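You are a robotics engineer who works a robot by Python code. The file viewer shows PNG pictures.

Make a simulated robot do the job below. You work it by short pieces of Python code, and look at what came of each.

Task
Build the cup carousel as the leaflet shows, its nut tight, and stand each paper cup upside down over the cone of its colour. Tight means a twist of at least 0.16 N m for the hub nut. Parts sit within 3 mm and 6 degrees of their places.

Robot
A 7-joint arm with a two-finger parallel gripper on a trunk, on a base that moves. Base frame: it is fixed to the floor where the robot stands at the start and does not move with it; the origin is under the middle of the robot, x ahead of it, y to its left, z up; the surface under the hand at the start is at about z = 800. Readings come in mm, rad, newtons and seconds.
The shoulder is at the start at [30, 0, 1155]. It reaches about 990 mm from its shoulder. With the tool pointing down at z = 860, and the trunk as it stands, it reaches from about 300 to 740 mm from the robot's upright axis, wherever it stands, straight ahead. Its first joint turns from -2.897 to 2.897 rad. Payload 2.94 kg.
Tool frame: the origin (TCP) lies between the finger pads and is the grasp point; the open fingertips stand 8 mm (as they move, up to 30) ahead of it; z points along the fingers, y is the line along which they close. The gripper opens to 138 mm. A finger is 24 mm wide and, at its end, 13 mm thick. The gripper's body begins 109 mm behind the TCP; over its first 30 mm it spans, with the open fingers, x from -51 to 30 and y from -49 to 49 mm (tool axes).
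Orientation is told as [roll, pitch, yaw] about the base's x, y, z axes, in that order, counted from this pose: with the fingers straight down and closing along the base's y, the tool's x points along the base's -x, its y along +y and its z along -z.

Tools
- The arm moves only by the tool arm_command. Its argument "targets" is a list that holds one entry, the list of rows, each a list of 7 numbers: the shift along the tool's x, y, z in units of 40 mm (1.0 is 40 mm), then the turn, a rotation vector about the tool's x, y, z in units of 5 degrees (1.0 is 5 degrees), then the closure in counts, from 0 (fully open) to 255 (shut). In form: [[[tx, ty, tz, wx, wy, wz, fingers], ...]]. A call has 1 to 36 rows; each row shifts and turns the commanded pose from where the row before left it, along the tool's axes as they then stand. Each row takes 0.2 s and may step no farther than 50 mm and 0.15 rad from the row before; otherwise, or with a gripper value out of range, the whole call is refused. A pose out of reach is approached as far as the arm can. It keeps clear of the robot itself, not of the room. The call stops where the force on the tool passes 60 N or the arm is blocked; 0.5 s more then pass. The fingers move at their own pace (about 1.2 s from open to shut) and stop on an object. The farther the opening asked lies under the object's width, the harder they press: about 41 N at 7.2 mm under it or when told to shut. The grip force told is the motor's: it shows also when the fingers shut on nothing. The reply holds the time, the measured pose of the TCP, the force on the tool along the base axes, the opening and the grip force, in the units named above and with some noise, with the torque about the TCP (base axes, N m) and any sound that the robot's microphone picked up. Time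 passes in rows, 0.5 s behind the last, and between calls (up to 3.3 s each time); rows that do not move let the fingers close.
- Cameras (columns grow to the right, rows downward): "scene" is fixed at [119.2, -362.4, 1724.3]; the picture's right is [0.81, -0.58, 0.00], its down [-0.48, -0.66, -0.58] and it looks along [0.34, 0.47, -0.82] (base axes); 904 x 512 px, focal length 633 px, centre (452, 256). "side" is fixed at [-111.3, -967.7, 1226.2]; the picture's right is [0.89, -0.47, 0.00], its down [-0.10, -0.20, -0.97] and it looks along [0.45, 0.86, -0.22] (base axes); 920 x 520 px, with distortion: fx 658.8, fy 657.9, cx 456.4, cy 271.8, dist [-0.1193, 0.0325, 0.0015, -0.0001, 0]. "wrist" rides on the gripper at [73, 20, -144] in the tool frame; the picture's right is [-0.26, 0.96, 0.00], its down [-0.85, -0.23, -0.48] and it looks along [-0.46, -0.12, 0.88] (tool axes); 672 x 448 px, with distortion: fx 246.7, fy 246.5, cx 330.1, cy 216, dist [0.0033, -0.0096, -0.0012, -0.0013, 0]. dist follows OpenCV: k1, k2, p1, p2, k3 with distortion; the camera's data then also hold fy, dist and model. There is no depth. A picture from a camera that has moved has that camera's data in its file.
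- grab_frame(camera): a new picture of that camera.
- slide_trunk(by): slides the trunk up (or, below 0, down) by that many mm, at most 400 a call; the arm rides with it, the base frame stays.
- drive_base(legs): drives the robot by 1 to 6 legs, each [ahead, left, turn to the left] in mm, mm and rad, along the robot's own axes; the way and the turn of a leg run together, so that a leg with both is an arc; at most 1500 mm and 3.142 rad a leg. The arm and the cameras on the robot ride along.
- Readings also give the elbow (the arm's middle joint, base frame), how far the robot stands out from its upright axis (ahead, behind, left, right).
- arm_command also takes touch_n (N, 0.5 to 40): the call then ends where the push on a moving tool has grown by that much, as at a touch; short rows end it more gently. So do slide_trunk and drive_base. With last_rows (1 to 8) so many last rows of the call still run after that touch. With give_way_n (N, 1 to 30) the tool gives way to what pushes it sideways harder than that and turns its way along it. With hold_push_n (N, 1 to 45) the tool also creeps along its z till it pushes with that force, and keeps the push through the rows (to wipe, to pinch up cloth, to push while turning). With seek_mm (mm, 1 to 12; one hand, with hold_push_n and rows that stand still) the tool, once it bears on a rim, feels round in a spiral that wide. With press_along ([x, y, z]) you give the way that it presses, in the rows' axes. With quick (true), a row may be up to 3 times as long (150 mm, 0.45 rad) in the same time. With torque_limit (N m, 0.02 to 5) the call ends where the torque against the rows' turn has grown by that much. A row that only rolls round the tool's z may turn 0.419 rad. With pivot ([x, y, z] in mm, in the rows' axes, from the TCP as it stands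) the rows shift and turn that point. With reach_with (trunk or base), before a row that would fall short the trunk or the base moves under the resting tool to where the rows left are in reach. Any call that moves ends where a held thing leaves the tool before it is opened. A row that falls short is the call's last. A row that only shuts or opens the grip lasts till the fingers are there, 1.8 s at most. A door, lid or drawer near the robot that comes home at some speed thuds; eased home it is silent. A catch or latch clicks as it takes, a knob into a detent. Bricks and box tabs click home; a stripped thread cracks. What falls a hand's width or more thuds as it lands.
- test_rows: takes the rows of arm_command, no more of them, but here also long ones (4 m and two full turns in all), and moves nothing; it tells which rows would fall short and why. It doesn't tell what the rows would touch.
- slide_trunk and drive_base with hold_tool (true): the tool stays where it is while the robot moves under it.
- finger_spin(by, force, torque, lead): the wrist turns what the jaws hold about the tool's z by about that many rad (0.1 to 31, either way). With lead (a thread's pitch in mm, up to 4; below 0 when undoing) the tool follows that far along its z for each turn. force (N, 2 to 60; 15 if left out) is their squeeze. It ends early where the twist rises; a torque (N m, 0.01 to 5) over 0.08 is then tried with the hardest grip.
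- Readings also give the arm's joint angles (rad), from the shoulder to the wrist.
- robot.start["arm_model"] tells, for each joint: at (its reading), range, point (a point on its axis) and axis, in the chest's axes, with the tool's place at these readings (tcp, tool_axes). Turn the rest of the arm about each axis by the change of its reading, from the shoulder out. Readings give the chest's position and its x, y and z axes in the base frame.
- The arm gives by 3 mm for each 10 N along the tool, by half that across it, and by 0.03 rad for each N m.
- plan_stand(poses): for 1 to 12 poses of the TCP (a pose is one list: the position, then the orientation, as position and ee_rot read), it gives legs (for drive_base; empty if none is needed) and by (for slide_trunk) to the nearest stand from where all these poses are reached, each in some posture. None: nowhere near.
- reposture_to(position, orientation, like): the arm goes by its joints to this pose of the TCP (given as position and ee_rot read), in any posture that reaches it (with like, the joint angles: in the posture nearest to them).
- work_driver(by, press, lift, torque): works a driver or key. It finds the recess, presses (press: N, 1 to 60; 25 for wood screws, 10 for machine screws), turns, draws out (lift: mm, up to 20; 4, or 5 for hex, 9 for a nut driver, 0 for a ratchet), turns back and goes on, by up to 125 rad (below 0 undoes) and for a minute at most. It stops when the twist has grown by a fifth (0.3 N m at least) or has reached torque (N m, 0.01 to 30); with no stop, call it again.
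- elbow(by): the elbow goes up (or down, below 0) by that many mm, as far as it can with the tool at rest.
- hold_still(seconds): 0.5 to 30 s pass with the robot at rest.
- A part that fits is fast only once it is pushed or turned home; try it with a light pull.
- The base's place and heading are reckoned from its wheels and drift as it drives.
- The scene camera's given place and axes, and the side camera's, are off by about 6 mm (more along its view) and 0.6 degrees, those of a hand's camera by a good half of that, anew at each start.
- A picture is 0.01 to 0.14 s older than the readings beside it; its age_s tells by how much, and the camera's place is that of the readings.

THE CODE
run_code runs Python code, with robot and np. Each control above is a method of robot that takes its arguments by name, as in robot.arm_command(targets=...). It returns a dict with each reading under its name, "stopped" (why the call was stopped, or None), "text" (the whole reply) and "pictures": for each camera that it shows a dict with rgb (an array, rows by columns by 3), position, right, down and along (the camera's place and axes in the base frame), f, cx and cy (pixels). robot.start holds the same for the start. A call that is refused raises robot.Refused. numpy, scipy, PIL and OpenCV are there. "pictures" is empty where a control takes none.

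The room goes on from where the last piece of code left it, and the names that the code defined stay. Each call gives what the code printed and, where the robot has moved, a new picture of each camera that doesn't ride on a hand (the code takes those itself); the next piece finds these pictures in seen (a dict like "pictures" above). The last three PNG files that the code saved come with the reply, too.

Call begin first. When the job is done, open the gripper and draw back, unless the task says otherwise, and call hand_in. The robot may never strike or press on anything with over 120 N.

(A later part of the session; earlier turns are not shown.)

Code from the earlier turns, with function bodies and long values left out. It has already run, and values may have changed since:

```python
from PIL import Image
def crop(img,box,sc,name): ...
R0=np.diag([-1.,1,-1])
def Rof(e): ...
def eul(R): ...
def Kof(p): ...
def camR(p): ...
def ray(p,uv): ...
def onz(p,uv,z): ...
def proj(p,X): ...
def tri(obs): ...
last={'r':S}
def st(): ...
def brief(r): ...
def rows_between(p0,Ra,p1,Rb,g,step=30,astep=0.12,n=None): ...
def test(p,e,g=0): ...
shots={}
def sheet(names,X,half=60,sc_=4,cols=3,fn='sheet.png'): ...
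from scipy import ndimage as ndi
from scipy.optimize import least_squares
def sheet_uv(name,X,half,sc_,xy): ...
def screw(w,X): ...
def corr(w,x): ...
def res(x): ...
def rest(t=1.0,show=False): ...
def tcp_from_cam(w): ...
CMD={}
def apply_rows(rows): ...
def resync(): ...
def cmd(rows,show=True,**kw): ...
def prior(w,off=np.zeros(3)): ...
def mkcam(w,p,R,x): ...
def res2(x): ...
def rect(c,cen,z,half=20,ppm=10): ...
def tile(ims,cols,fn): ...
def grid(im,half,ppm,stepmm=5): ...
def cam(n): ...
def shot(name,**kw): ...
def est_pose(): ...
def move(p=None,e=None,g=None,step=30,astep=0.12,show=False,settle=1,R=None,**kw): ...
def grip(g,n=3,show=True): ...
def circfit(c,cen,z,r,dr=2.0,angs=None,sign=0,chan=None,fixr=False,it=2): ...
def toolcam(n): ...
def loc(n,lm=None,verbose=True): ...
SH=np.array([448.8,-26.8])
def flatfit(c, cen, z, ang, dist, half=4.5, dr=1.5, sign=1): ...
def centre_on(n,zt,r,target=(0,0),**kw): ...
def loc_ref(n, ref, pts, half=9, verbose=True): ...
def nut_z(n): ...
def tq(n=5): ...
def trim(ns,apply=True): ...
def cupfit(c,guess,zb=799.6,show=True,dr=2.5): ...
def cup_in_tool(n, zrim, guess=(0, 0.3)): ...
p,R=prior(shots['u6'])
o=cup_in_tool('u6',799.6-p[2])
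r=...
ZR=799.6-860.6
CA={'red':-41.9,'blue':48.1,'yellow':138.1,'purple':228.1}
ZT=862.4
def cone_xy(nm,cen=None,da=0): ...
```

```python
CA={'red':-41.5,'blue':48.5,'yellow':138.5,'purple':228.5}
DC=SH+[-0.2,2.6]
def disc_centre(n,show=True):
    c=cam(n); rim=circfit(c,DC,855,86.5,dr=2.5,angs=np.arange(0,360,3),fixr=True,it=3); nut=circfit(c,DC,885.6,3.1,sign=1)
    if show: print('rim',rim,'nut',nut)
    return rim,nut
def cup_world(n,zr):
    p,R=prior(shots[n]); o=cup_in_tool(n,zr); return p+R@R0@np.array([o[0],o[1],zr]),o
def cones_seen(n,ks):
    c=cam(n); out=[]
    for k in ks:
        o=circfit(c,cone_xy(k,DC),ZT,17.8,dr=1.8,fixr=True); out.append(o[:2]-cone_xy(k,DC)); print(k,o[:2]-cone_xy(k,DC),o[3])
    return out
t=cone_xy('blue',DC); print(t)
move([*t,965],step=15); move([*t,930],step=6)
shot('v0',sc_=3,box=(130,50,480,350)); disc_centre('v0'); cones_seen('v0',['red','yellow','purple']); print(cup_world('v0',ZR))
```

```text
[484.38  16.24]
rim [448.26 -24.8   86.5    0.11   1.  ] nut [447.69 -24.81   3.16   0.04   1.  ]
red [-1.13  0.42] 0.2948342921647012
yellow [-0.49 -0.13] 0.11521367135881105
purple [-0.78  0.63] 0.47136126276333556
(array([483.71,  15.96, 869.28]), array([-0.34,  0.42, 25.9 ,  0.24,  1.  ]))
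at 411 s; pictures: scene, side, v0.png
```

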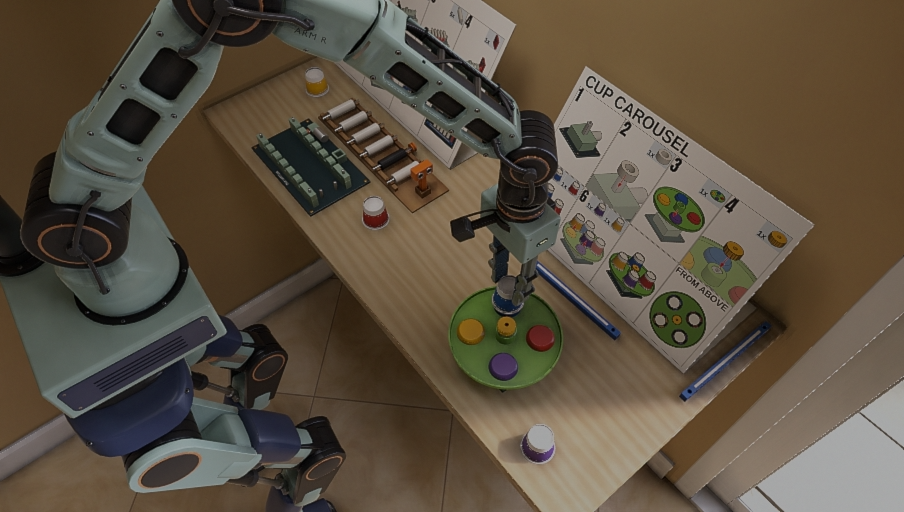

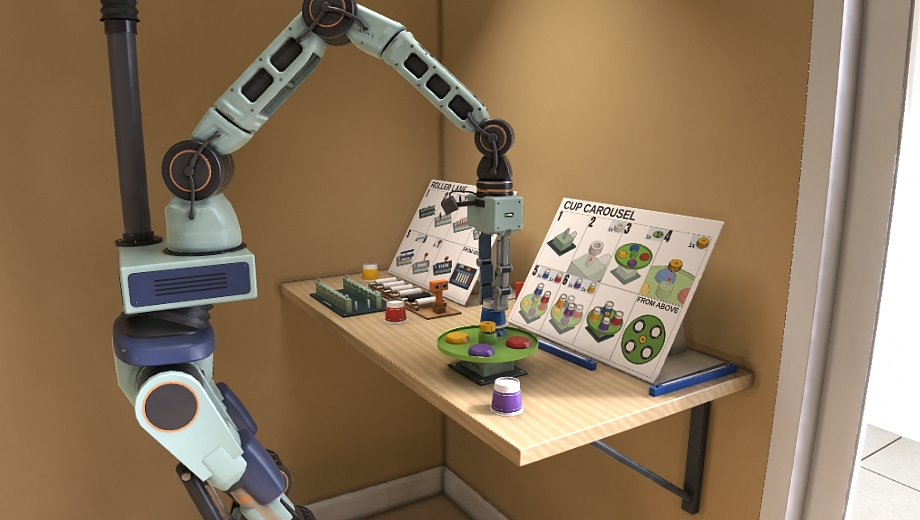

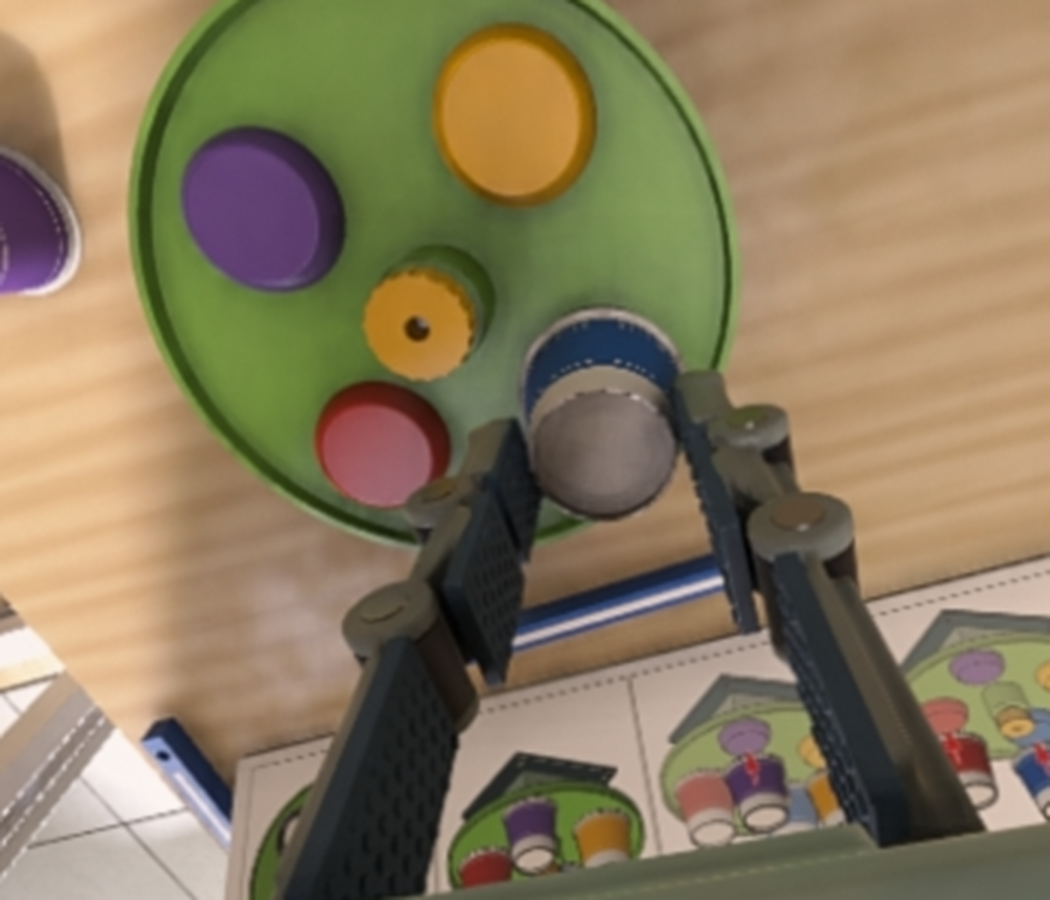

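```python
q=CMD['p']+[0.2,-0.3,0]
move([q[0],q[1],918],step=3,touch_n=2,show=True)
r=move([q[0],q[1],911],step=0.7,touch_n=1.5,show=True)
shot('v1',sc_=3,box=(130,50,480,350),wait=0.7); print(last['r']['mean force'],last['r']['finger_force'],CMD['p']); disc_centre('v1'); print(cup_world('v1',ZR))
```

```text
t 412.6 pos [484.8, 16.2, 917.6] rot [-0.002, 0.003, -0.001] F [0.4, -0.9, 0.2] T [0.01, -0.03, 0.02] open 38.7 ff 2.2 stop None
t 414.9 pos [485.8, 15.8, 914.0] rot [-0.002, 0.003, -0.001] F [-0.8, 0.3, -0.5] T [0.03, 0.03, 0.01] open 38.7 ff 1.4 stop stopped in row 9: the force on the tool changed by as much as was asked; the commanded pose now lies on the row's line, as far along as the tool got
resynced [484.58  15.94 914.5 ] [-0.  0. -0.]
[0.06, 0.09, -0.14] 1.4 [484.58  15.94 914.5 ]
rim [448.29 -25.51  86.5    0.31   1.  ] nut [448.43 -24.9    3.17   0.09   1.  ]
(array([484.97,  16.22, 853.56]), array([-0.2 ,  0.01, 25.9 ,  0.17,  1.  ]))
at 416 s; pictures: scene, side, v1.png
```

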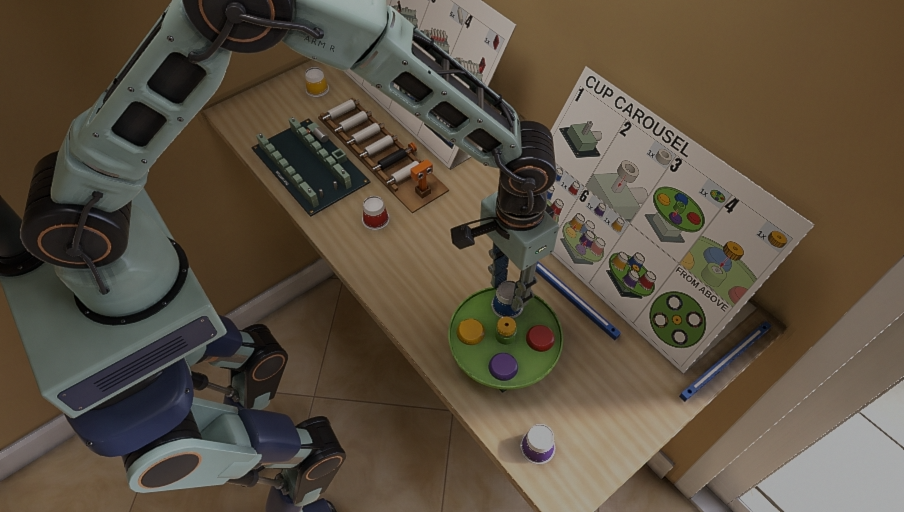

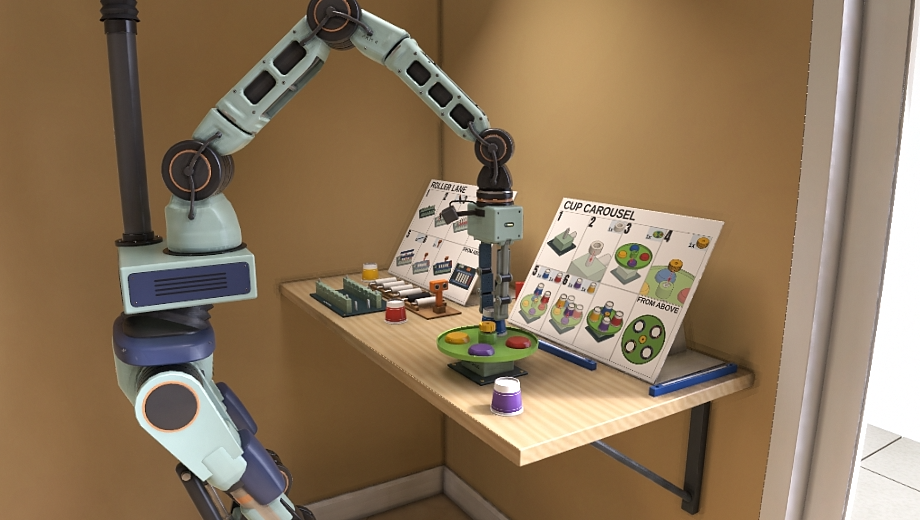

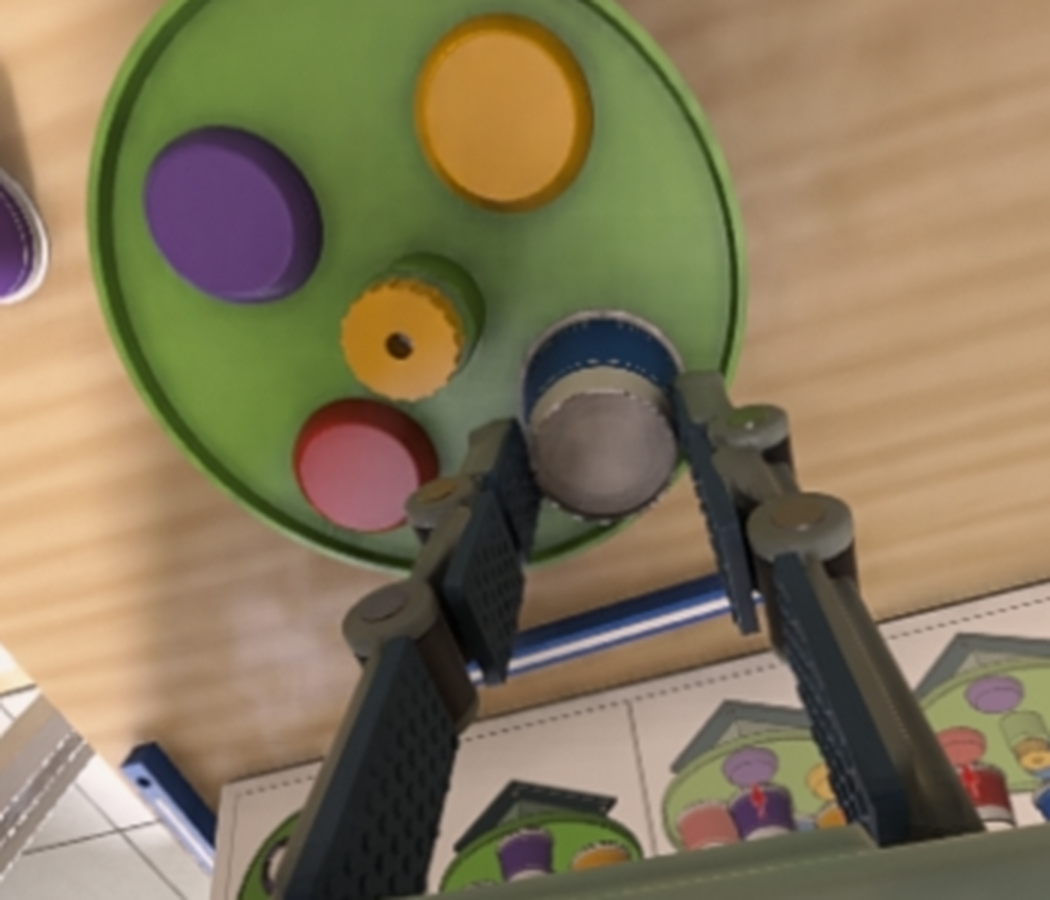

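```python
grip(160); move([*CMD['p'][:2],965],step=10)
shot('v2',sc_=3,box=(130,50,480,350))
for z in (802,804,806,808):
    out=[]
    for n in ['h1','r0','h0x','h4','h2','h3']:
        c=cam(n); c0=np.array([437.2,182.2]); v=c0-c['position'][:2]; a=np.degrees(np.arctan2(v[1],v[0]))
        o=circfit(c,c0,z,21.3,dr=1.5,angs=a+180+np.arange(-80,81,4),sign=-1,chan=lambda im:im[...,0]/(im[...,1]+1)); out.append(o[:3])
    print(z,np.mean(out,0),np.std(out,0))
rim,nut=disc_centre('v2'); cupfit(cam('v2'),cone_xy('blue',DC),zb=853.4); print(cone_xy('blue',nut[:2]))
```

```text
t 416.5 pos [485.8, 15.8, 914.1] rot [-0.002, 0.003, -0.001] F [0.6, 0.5, -0.5] T [-0.02, 0.02, 0.01] open 52.0 ff 0.1 stop None
802 [437.92 182.14  22.37] [0.99 0.77 0.2 ]
804 [437.5  182.1   22.17] [0.44 0.32 0.19]
806 [437.06 182.07  21.95] [0.22 0.23 0.17]
808 [436.65 182.05  21.74] [0.75 0.69 0.16]
rim [447.56 -24.99  86.5    0.11   1.  ] nut [447.39 -24.97   3.13   0.06   1.  ]
top [482.76  18.56  18.96   0.69   1.  ] rim [483.68  16.07  25.68   0.09   1.  ] col [483.43  16.23  22.57   0.11   1.  ]
[483.17  15.47]
at 419 s; pictures: scene, side, v2.png
```

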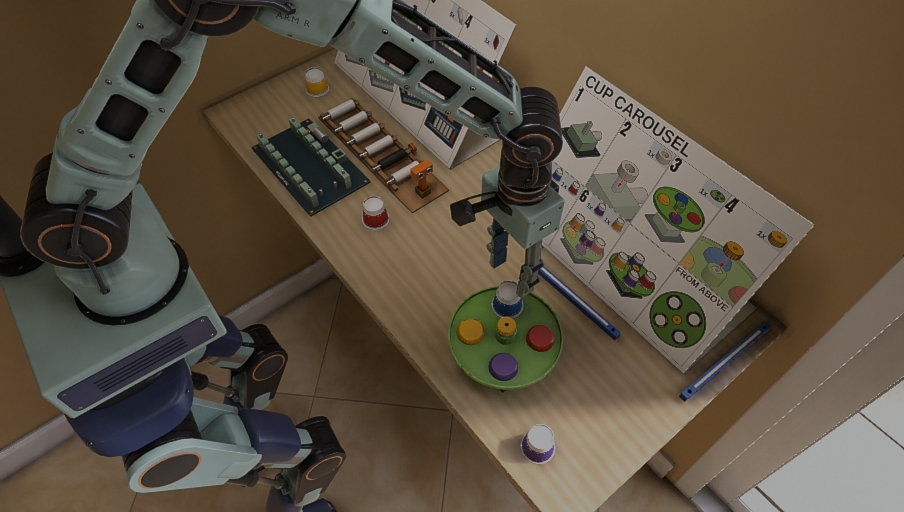

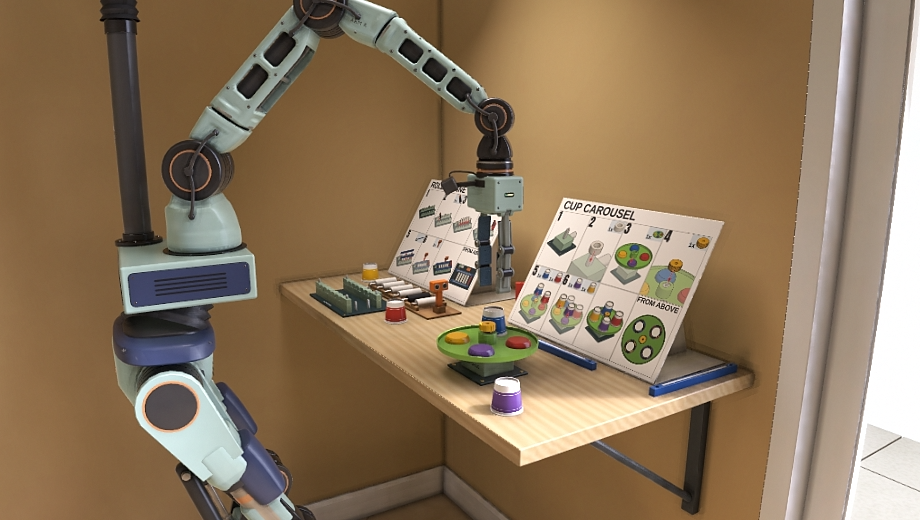

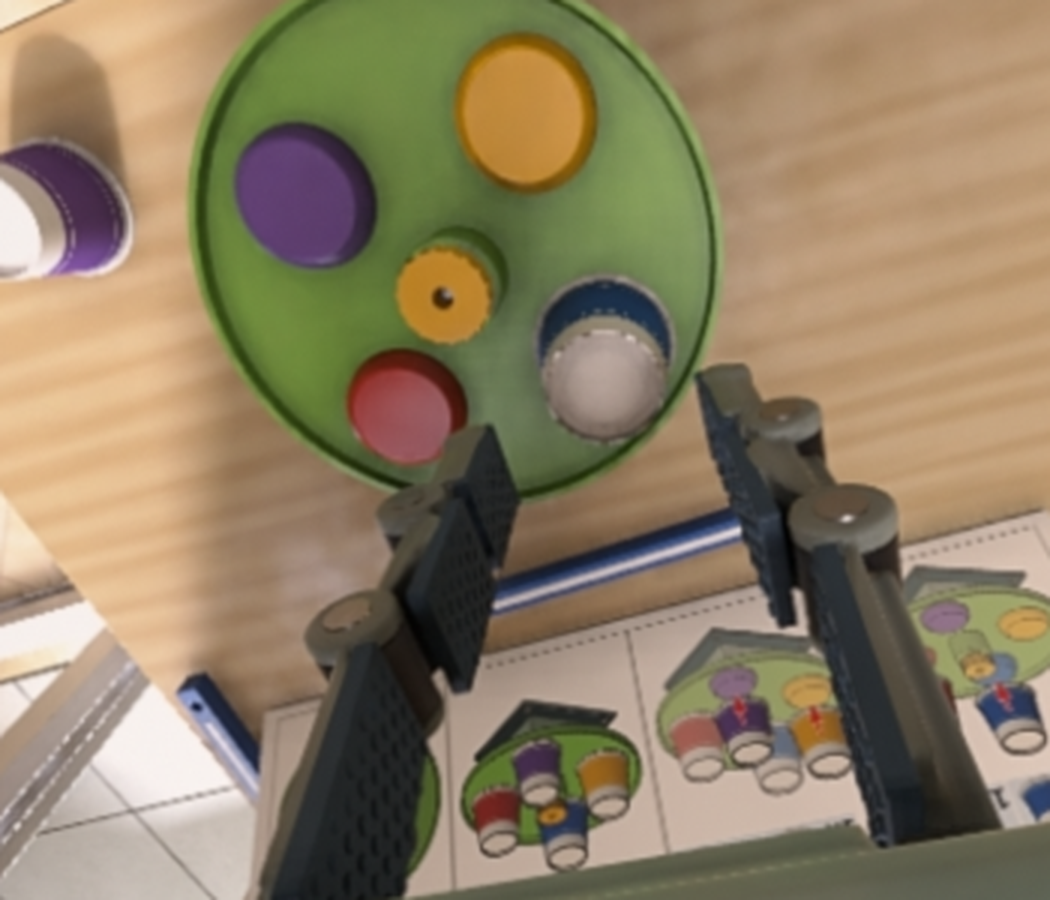

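```python
DC=np.array([448.1,-24.8])
def pick_hover(xy,tag):
    move([xy[0],xy[1],975],g=140,step=25); move([xy[0],xy[1],900],step=15)
    shot(tag+'a',sc_=3,box=(180,50,480,350)); 
    top,rim,col=cupfit(cam(tag+'a'),xy); return rim
def pick_down(xy,tag):
    move([xy[0],xy[1],875],g=150,step=8); r=move([xy[0],xy[1],861],step=5,touch_n=2.5,show=True)
    assert not r['stopped']
    shot(tag+'b',save=False,wait=0.7); p,R=prior(shots[tag+'b']); zr=799.6-p[2]; o=cup_in_tool(tag+'b',zr); print(p,o)
    assert np.hypot(o[0],o[1])<4 and o[3]<0.5
    move(CMD['p']+[o[0],o[1]-0.3,0])
    grip(172,show=False); r=grip(186,n=5)
    r=move(CMD['p']+[0,0,15],step=4,show=True)
    shot(tag+'c',sc_=4,box=(230,80,430,280),wait=0.7); print(cup_in_tool(tag+'c',zr)); return zr
move([470,60,975])
rim=pick_hover([422.6,328.5],'red')
if rim[3]<0.3 and abs(rim[2]-25.9)<0.6: ZR=pick_down(rim[:2],'red')
```

```text
top [422.35 329.53  17.43   0.48   1.  ] rim [422.21 328.42  25.87   0.01   1.  ] col [422.07 328.5   23.07   0.12   1.  ]
t 427.7 pos [420.7, 329.1, 860.3] rot [-0.003, 0.003, -0.001] F [0.0, 1.1, 0.0] T [-0.02, 0.01, 0.02] open 56.6 ff 0.1 stop None
[421.73 328.62 860.7 ] [ 0.89  0.81 25.9   0.08  1.  ]
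t 431.3 pos [423.3, 327.9, 859.3] rot [-0.003, 0.001, -0.001] F [0.1, -0.9, 0.3] T [0.02, 0.0, 0.0] open 36.8 ff 1.5 stop None
t 432.4 pos [423.8, 327.6, 873.8] rot [-0.003, 0.001, -0.001] F [-0.3, 0.4, -0.6] T [-0.02, -0.01, -0.01] open 36.8 ff 1.7 stop None
[-1.17 -1.19 25.9   0.3   1.  ]
at 433 s; pictures: scene, side, reda.png, redc.png
```

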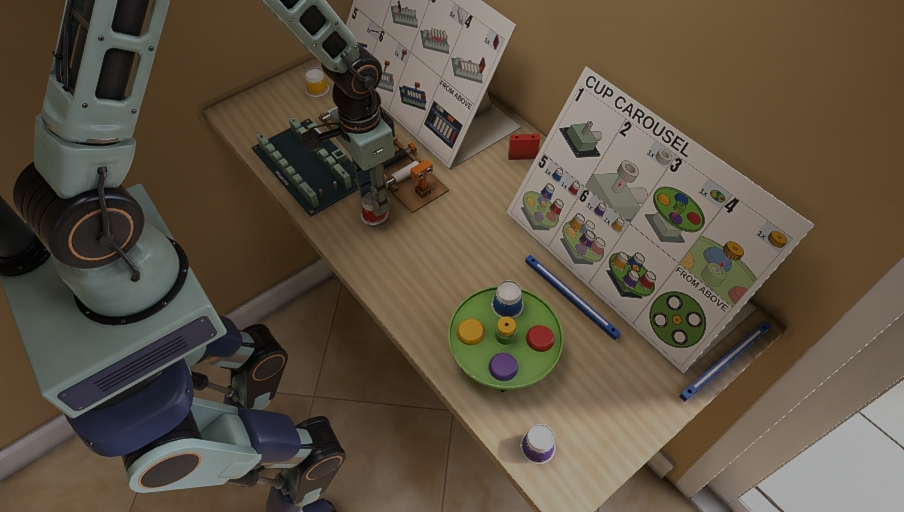

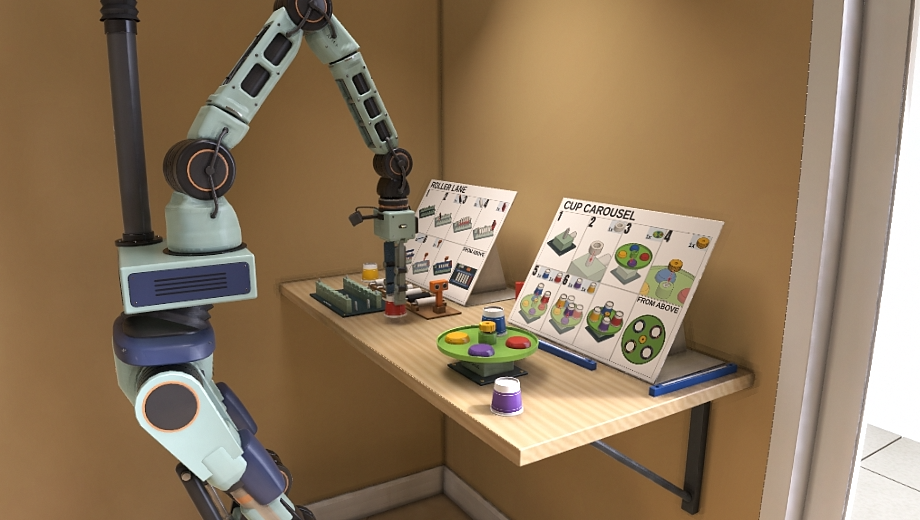

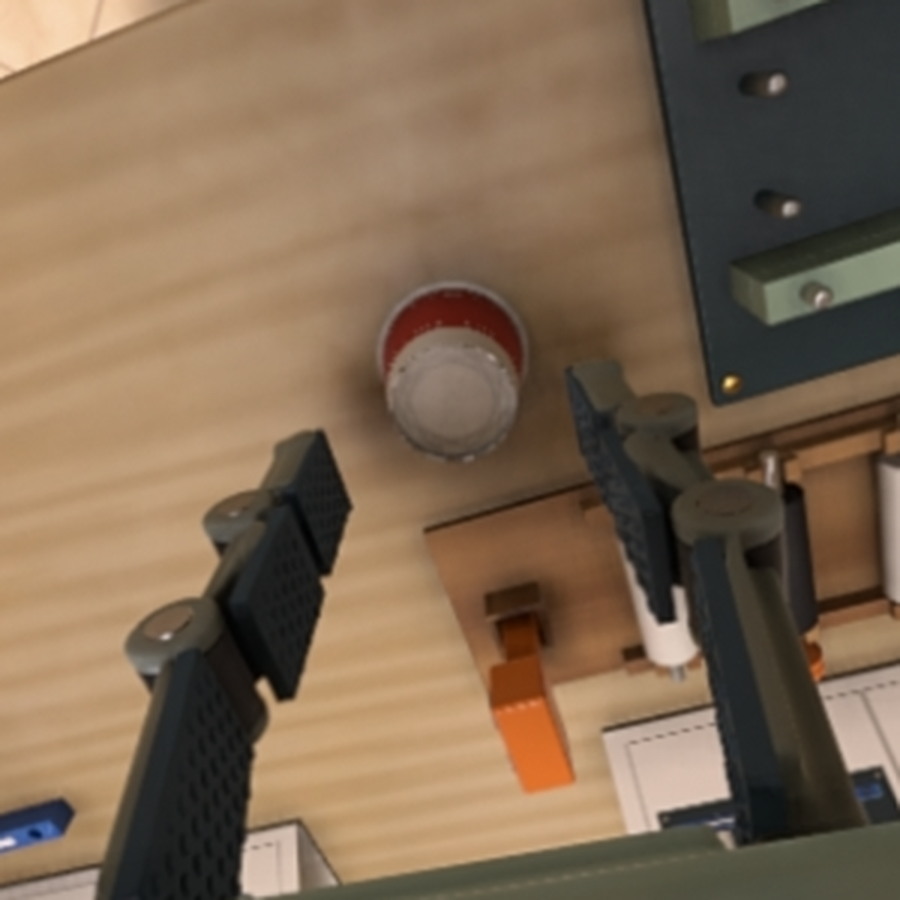

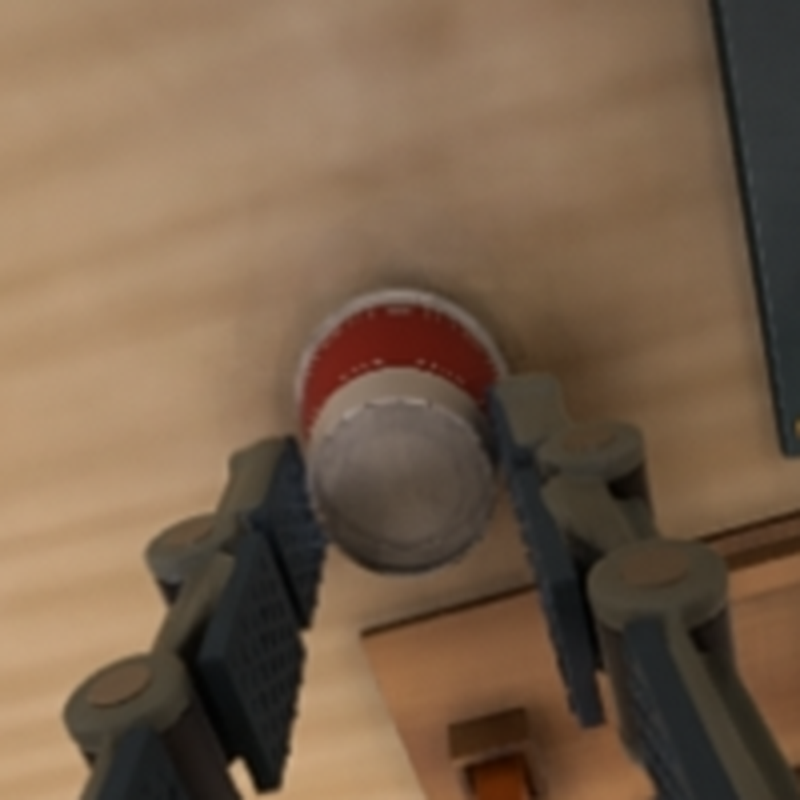

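```python
rest(3); shot('redd',save=False); brief(last['r']); print(cup_in_tool('redd',ZR))
ims=[np.array(Image.fromarray(shots[n]['rgb']).crop((290,140,370,235)).resize((400,475),Image.BICUBIC)) for n in ['u6','u7','u8','v0','redb','redc','redd','v1']]
tile(ims,4,'t.png')
```

```text
t 437.1 pos [423.9, 327.7, 873.5] rot [-0.003, 0.001, -0.001] F [-0.1, -0.1, 0.2] T [-0.02, -0.02, 0.01] open 36.8 ff 1.8 stop None
[-1.16 -1.23 25.9   0.33  1.  ]
at 437 s; pictures: scene, side, t.png
```

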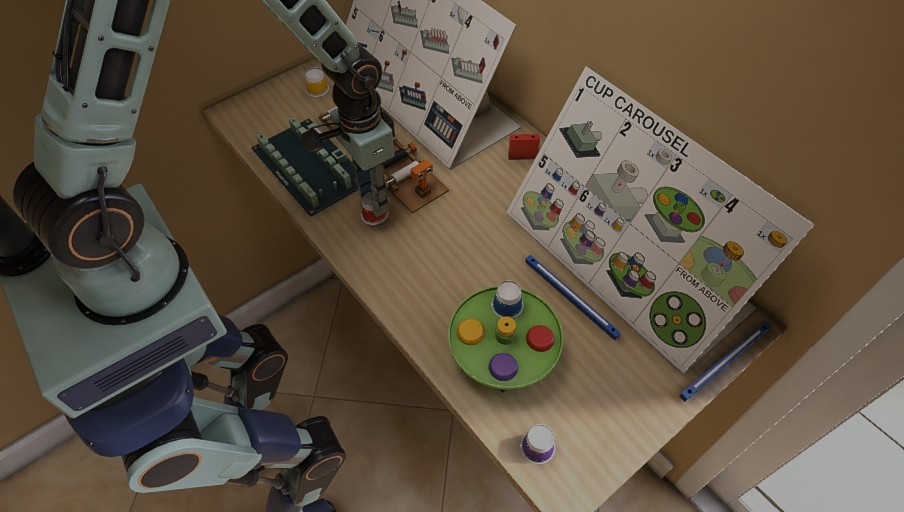

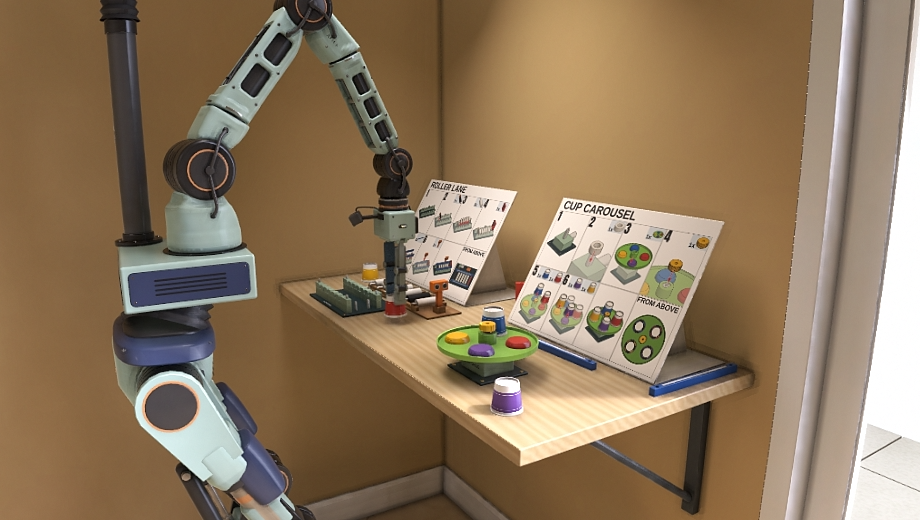

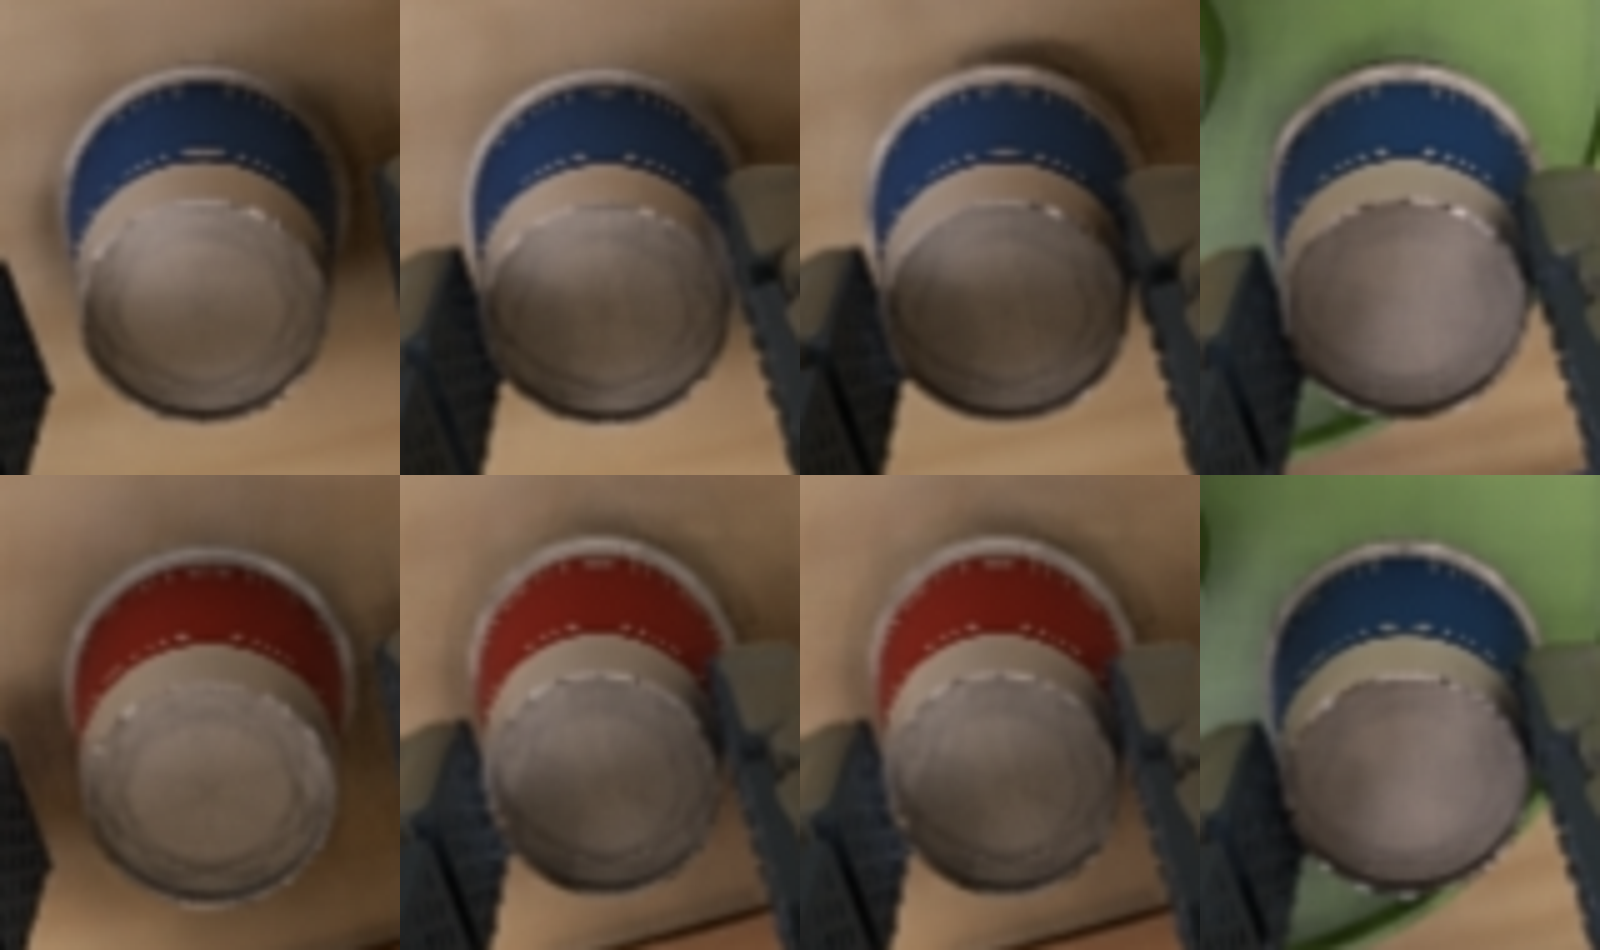

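```python
def place_hover(nm,zr,via):
    t=cone_xy(nm,DC)
    move([*CMD['p'][:2],985],step=15)
    for v in via: move([*v,985],step=22)
    move([*t,985],step=22); move([*t,930],step=7,touch_n=2.5)
    shot(nm+'p',sc_=3,box=(130,50,530,350)); rim,nut=disc_centre(nm+'p'); cw=cup_world(nm+'p',zr); print(cw, 'cone',cone_xy(nm,(rim[:2]+nut[:2])/2)); brief(last['r'])
    p,R=prior(shots[nm+'p']); print('tool axis at rim',p+R@R0@np.array([-0.3,0.3,zr]))
place_hover('red',ZR,[(430,150)])
```

```text
rim [447.9  -24.49  86.5    0.22   1.  ] nut [447.59 -24.54   3.35   0.11   0.89]
(array([488.02, -62.35, 867.59]), array([-1.02, -1.32, 25.9 ,  0.32,  1.  ])) cone [488.19 -60.29]
t 447.9 pos [489.8, -61.5, 927.6] rot [-0.003, 0.001, -0.001] F [-0.5, 0.0, 0.2] T [-0.01, -0.02, 0.02] open 36.8 ff 2.0 stop None
tool axis at rim [488.74 -60.73 867.58]
at 448 s; pictures: scene, side, redp.png
```

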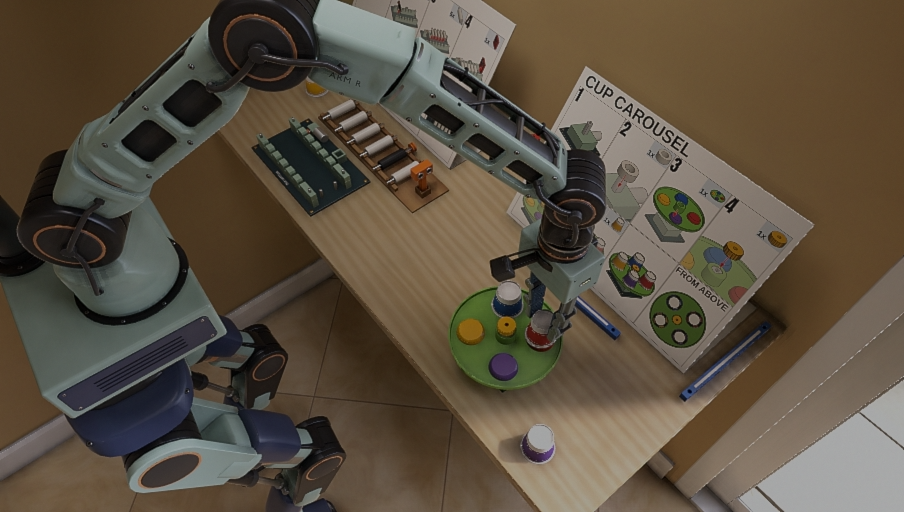

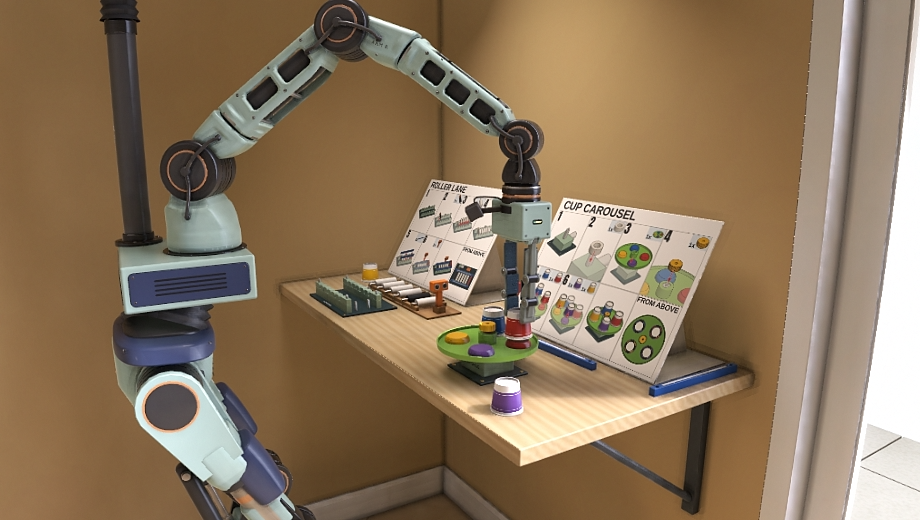

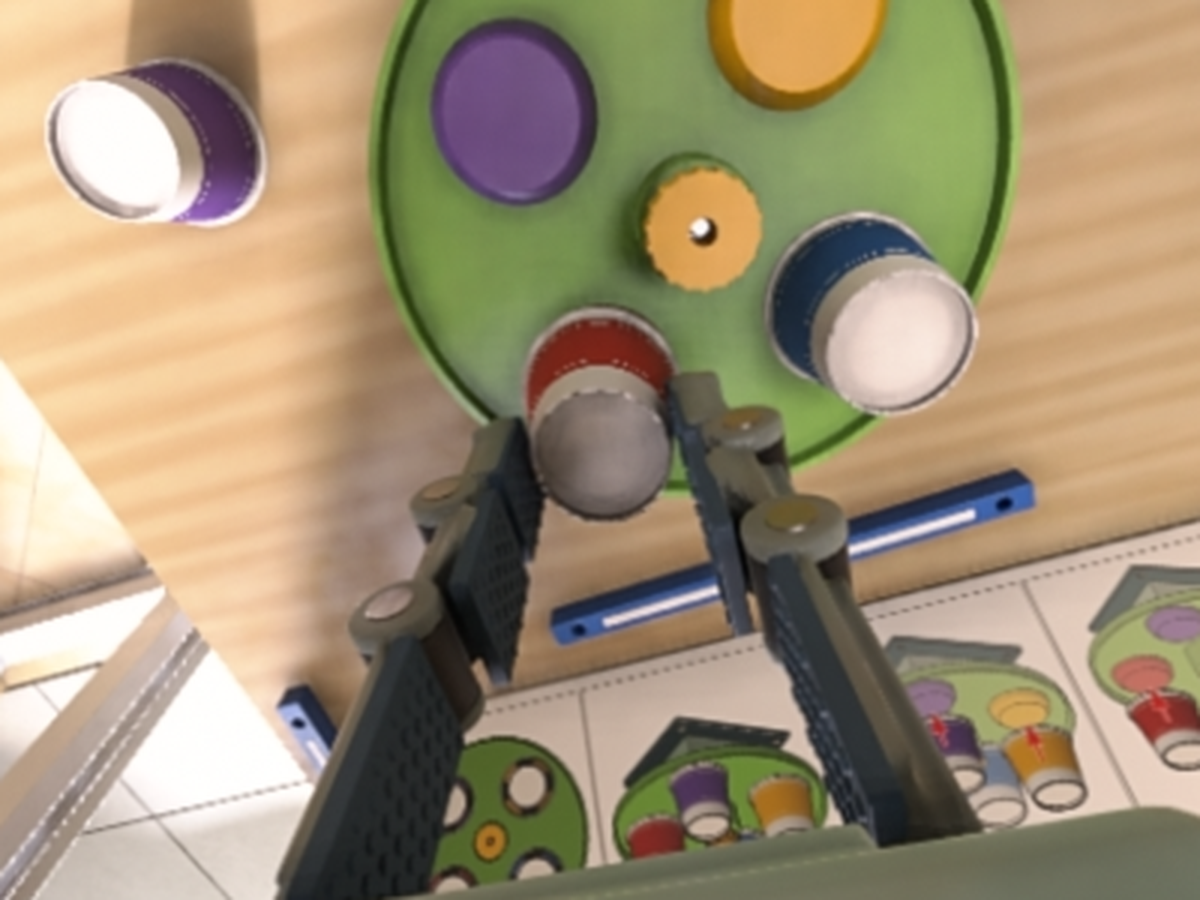

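```python
def place_down(nm,zr,d):
    q=CMD['p']+[d[0],d[1],0]
    r=move([q[0],q[1],919],step=3,touch_n=2,show=True)
    if not r['stopped']: r=move([q[0],q[1],911.5],step=0.7,touch_n=1.5,show=True)
    rest(0.5); z=(est_pose()[0][2]+CMD['p'][2])/2+zr; print('rim z',z)
    return z
def release(nm):
    grip(160); move([*CMD['p'][:2],965],step=10)
    shot(nm+'q',sc_=3,box=(130,50,530,350)); rim,nut=disc_centre(nm+'q'); t=cone_xy(nm,(rim[:2]+nut[:2])/2); cupfit(cam(nm+'q'),t,zb=853.4); print('cone',t)
z=place_down('red',ZR,(-0.4,0.7))
if z<855.5: release('red')
```

```text
t 449.1 pos [489.3, -59.8, 918.0] rot [-0.003, 0.001, -0.001] F [0.0, -0.2, 0.2] T [0.0, -0.01, 0.0] open 36.8 ff 1.7 stop None
t 451.8 pos [487.8, -60.4, 911.5] rot [-0.003, 0.001, -0.001] F [0.7, -0.2, 0.8] T [0.02, -0.01, -0.02] open 37.6 ff 5.1 stop stopped in row 11: the force on the tool changed by as much as was asked; the commanded pose now lies on the row's line, as far along as the tool got
resynced [488.14 -59.88 911.75] [-0.  0. -0.]
rim z 850.7414936544178
t 453.3 pos [487.8, -60.3, 911.7] rot [-0.003, 0.001, -0.001] F [0.5, 0.4, 0.0] T [-0.01, -0.01, 0.02] open 51.2 ff 0.1 stop None
rim [447.03 -24.61  86.5    0.1    1.  ] nut [446.7  -24.9    3.43   0.06   0.93]
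top [484.96 -60.21  18.31   0.34   1.  ] rim [485.94 -60.51  25.03   0.11   1.  ] col [485.94 -60.42  22.39   0.2    1.  ]
cone [487.31 -60.53]
at 456 s; pictures: scene, side, redq.png
```

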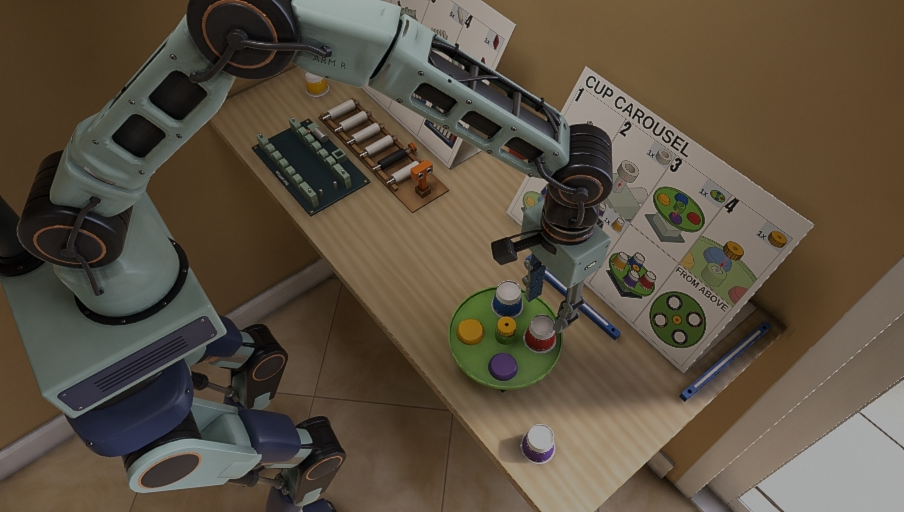

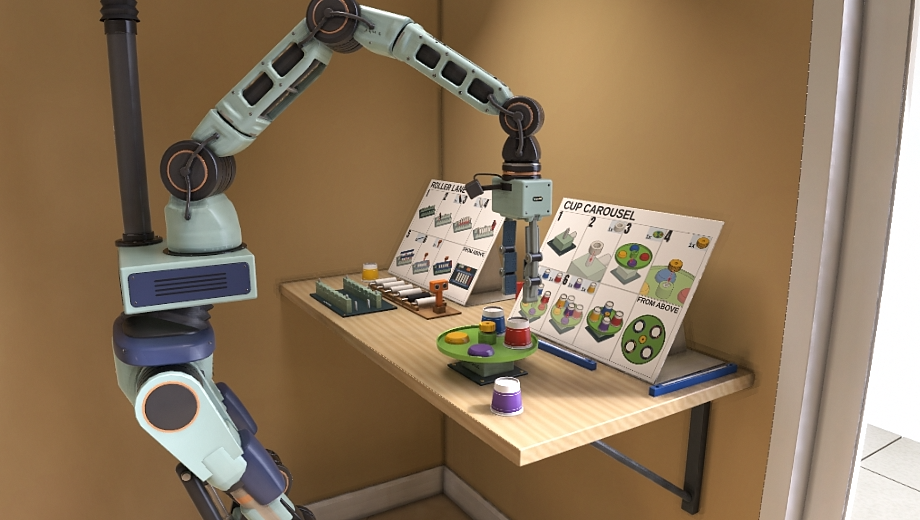

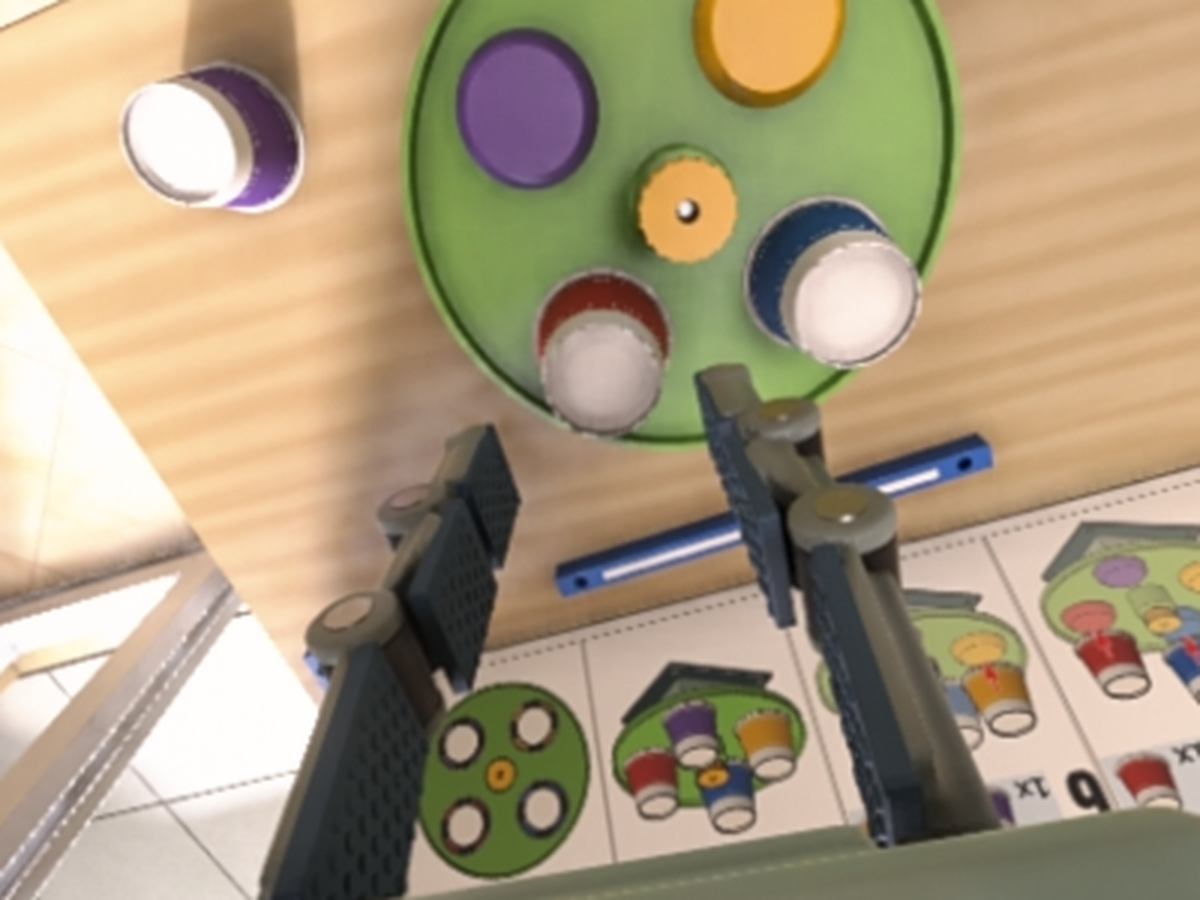

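```python
move([555,-80,955],g=0); shot('w0',save=False,n=6)
move([552,-4,955]); shot('w1',save=False,n=6)
def edgepts(c,cen,z,r,dr,chan,sign):
    img=chan(c['rgb'].astype(np.float32)); angs=np.radians(np.arange(0,360,5)); rs=np.arange(r-dr,r+dr,0.1)
    P=np.stack([cen[0]+np.outer(np.cos(angs),rs),cen[1]+np.outer(np.sin(angs),rs),np.full((len(angs),len(rs)),z)],-1)
    uv=proj(c,P.reshape(-1,3)); v=ndi.map_coordinates(img,[uv[:,1],uv[:,0]],order=3).reshape(len(angs),-1)
    g=sign*ndi.gaussian_filter1d(v,3,axis=1,order=1,mode='nearest'); return angs,rs[g.argmax(1)]
def oval(c,cen,z,r,dr,chan,sign):
    a,rr=edgepts(c,cen,z,r,dr,chan,sign); A=np.c_[np.ones_like(a),np.cos(a),np.sin(a),np.cos(2*a),np.sin(2*a)]
    s=least_squares(lambda x:A@x-rr,[r,0,0,0,0],loss='cauchy',f_scale=0.2); return np.r_[s.x,np.median(np.abs(s.fun))]
wh=lambda im:im[...,2]
for n,k in (('w0','red'),('w1','blue')):
    rim,nut=disc_centre(n); t=cone_xy(k,nut[:2]); print(k,'r,dx,dy,c2,s2',oval(cam(n),t,854.6,25.9,2.2,wh,-1))
tile([grid(rect(cam(n),cone_xy(k,DC),z,35,8),35,8) for z in (854.6,897.5) for n,k in (('w0','red'),('w1','blue'))],2,'t.png')
```

```text
rim [446.61 -23.81  86.5    0.15   1.  ] nut [447.21 -24.03   3.27   0.07   0.97]
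red r,dx,dy,c2,s2 [25.11 -0.8   0.    0.19  0.11  0.07]
rim [447.54 -24.48  86.5    0.11   0.99] nut [447.87 -24.56   3.22   0.11   0.94]
blue r,dx,dy,c2,s2 [25.31  0.54  0.5  -0.12  0.    0.07]
at 460 s; pictures: scene, side, t.png
```

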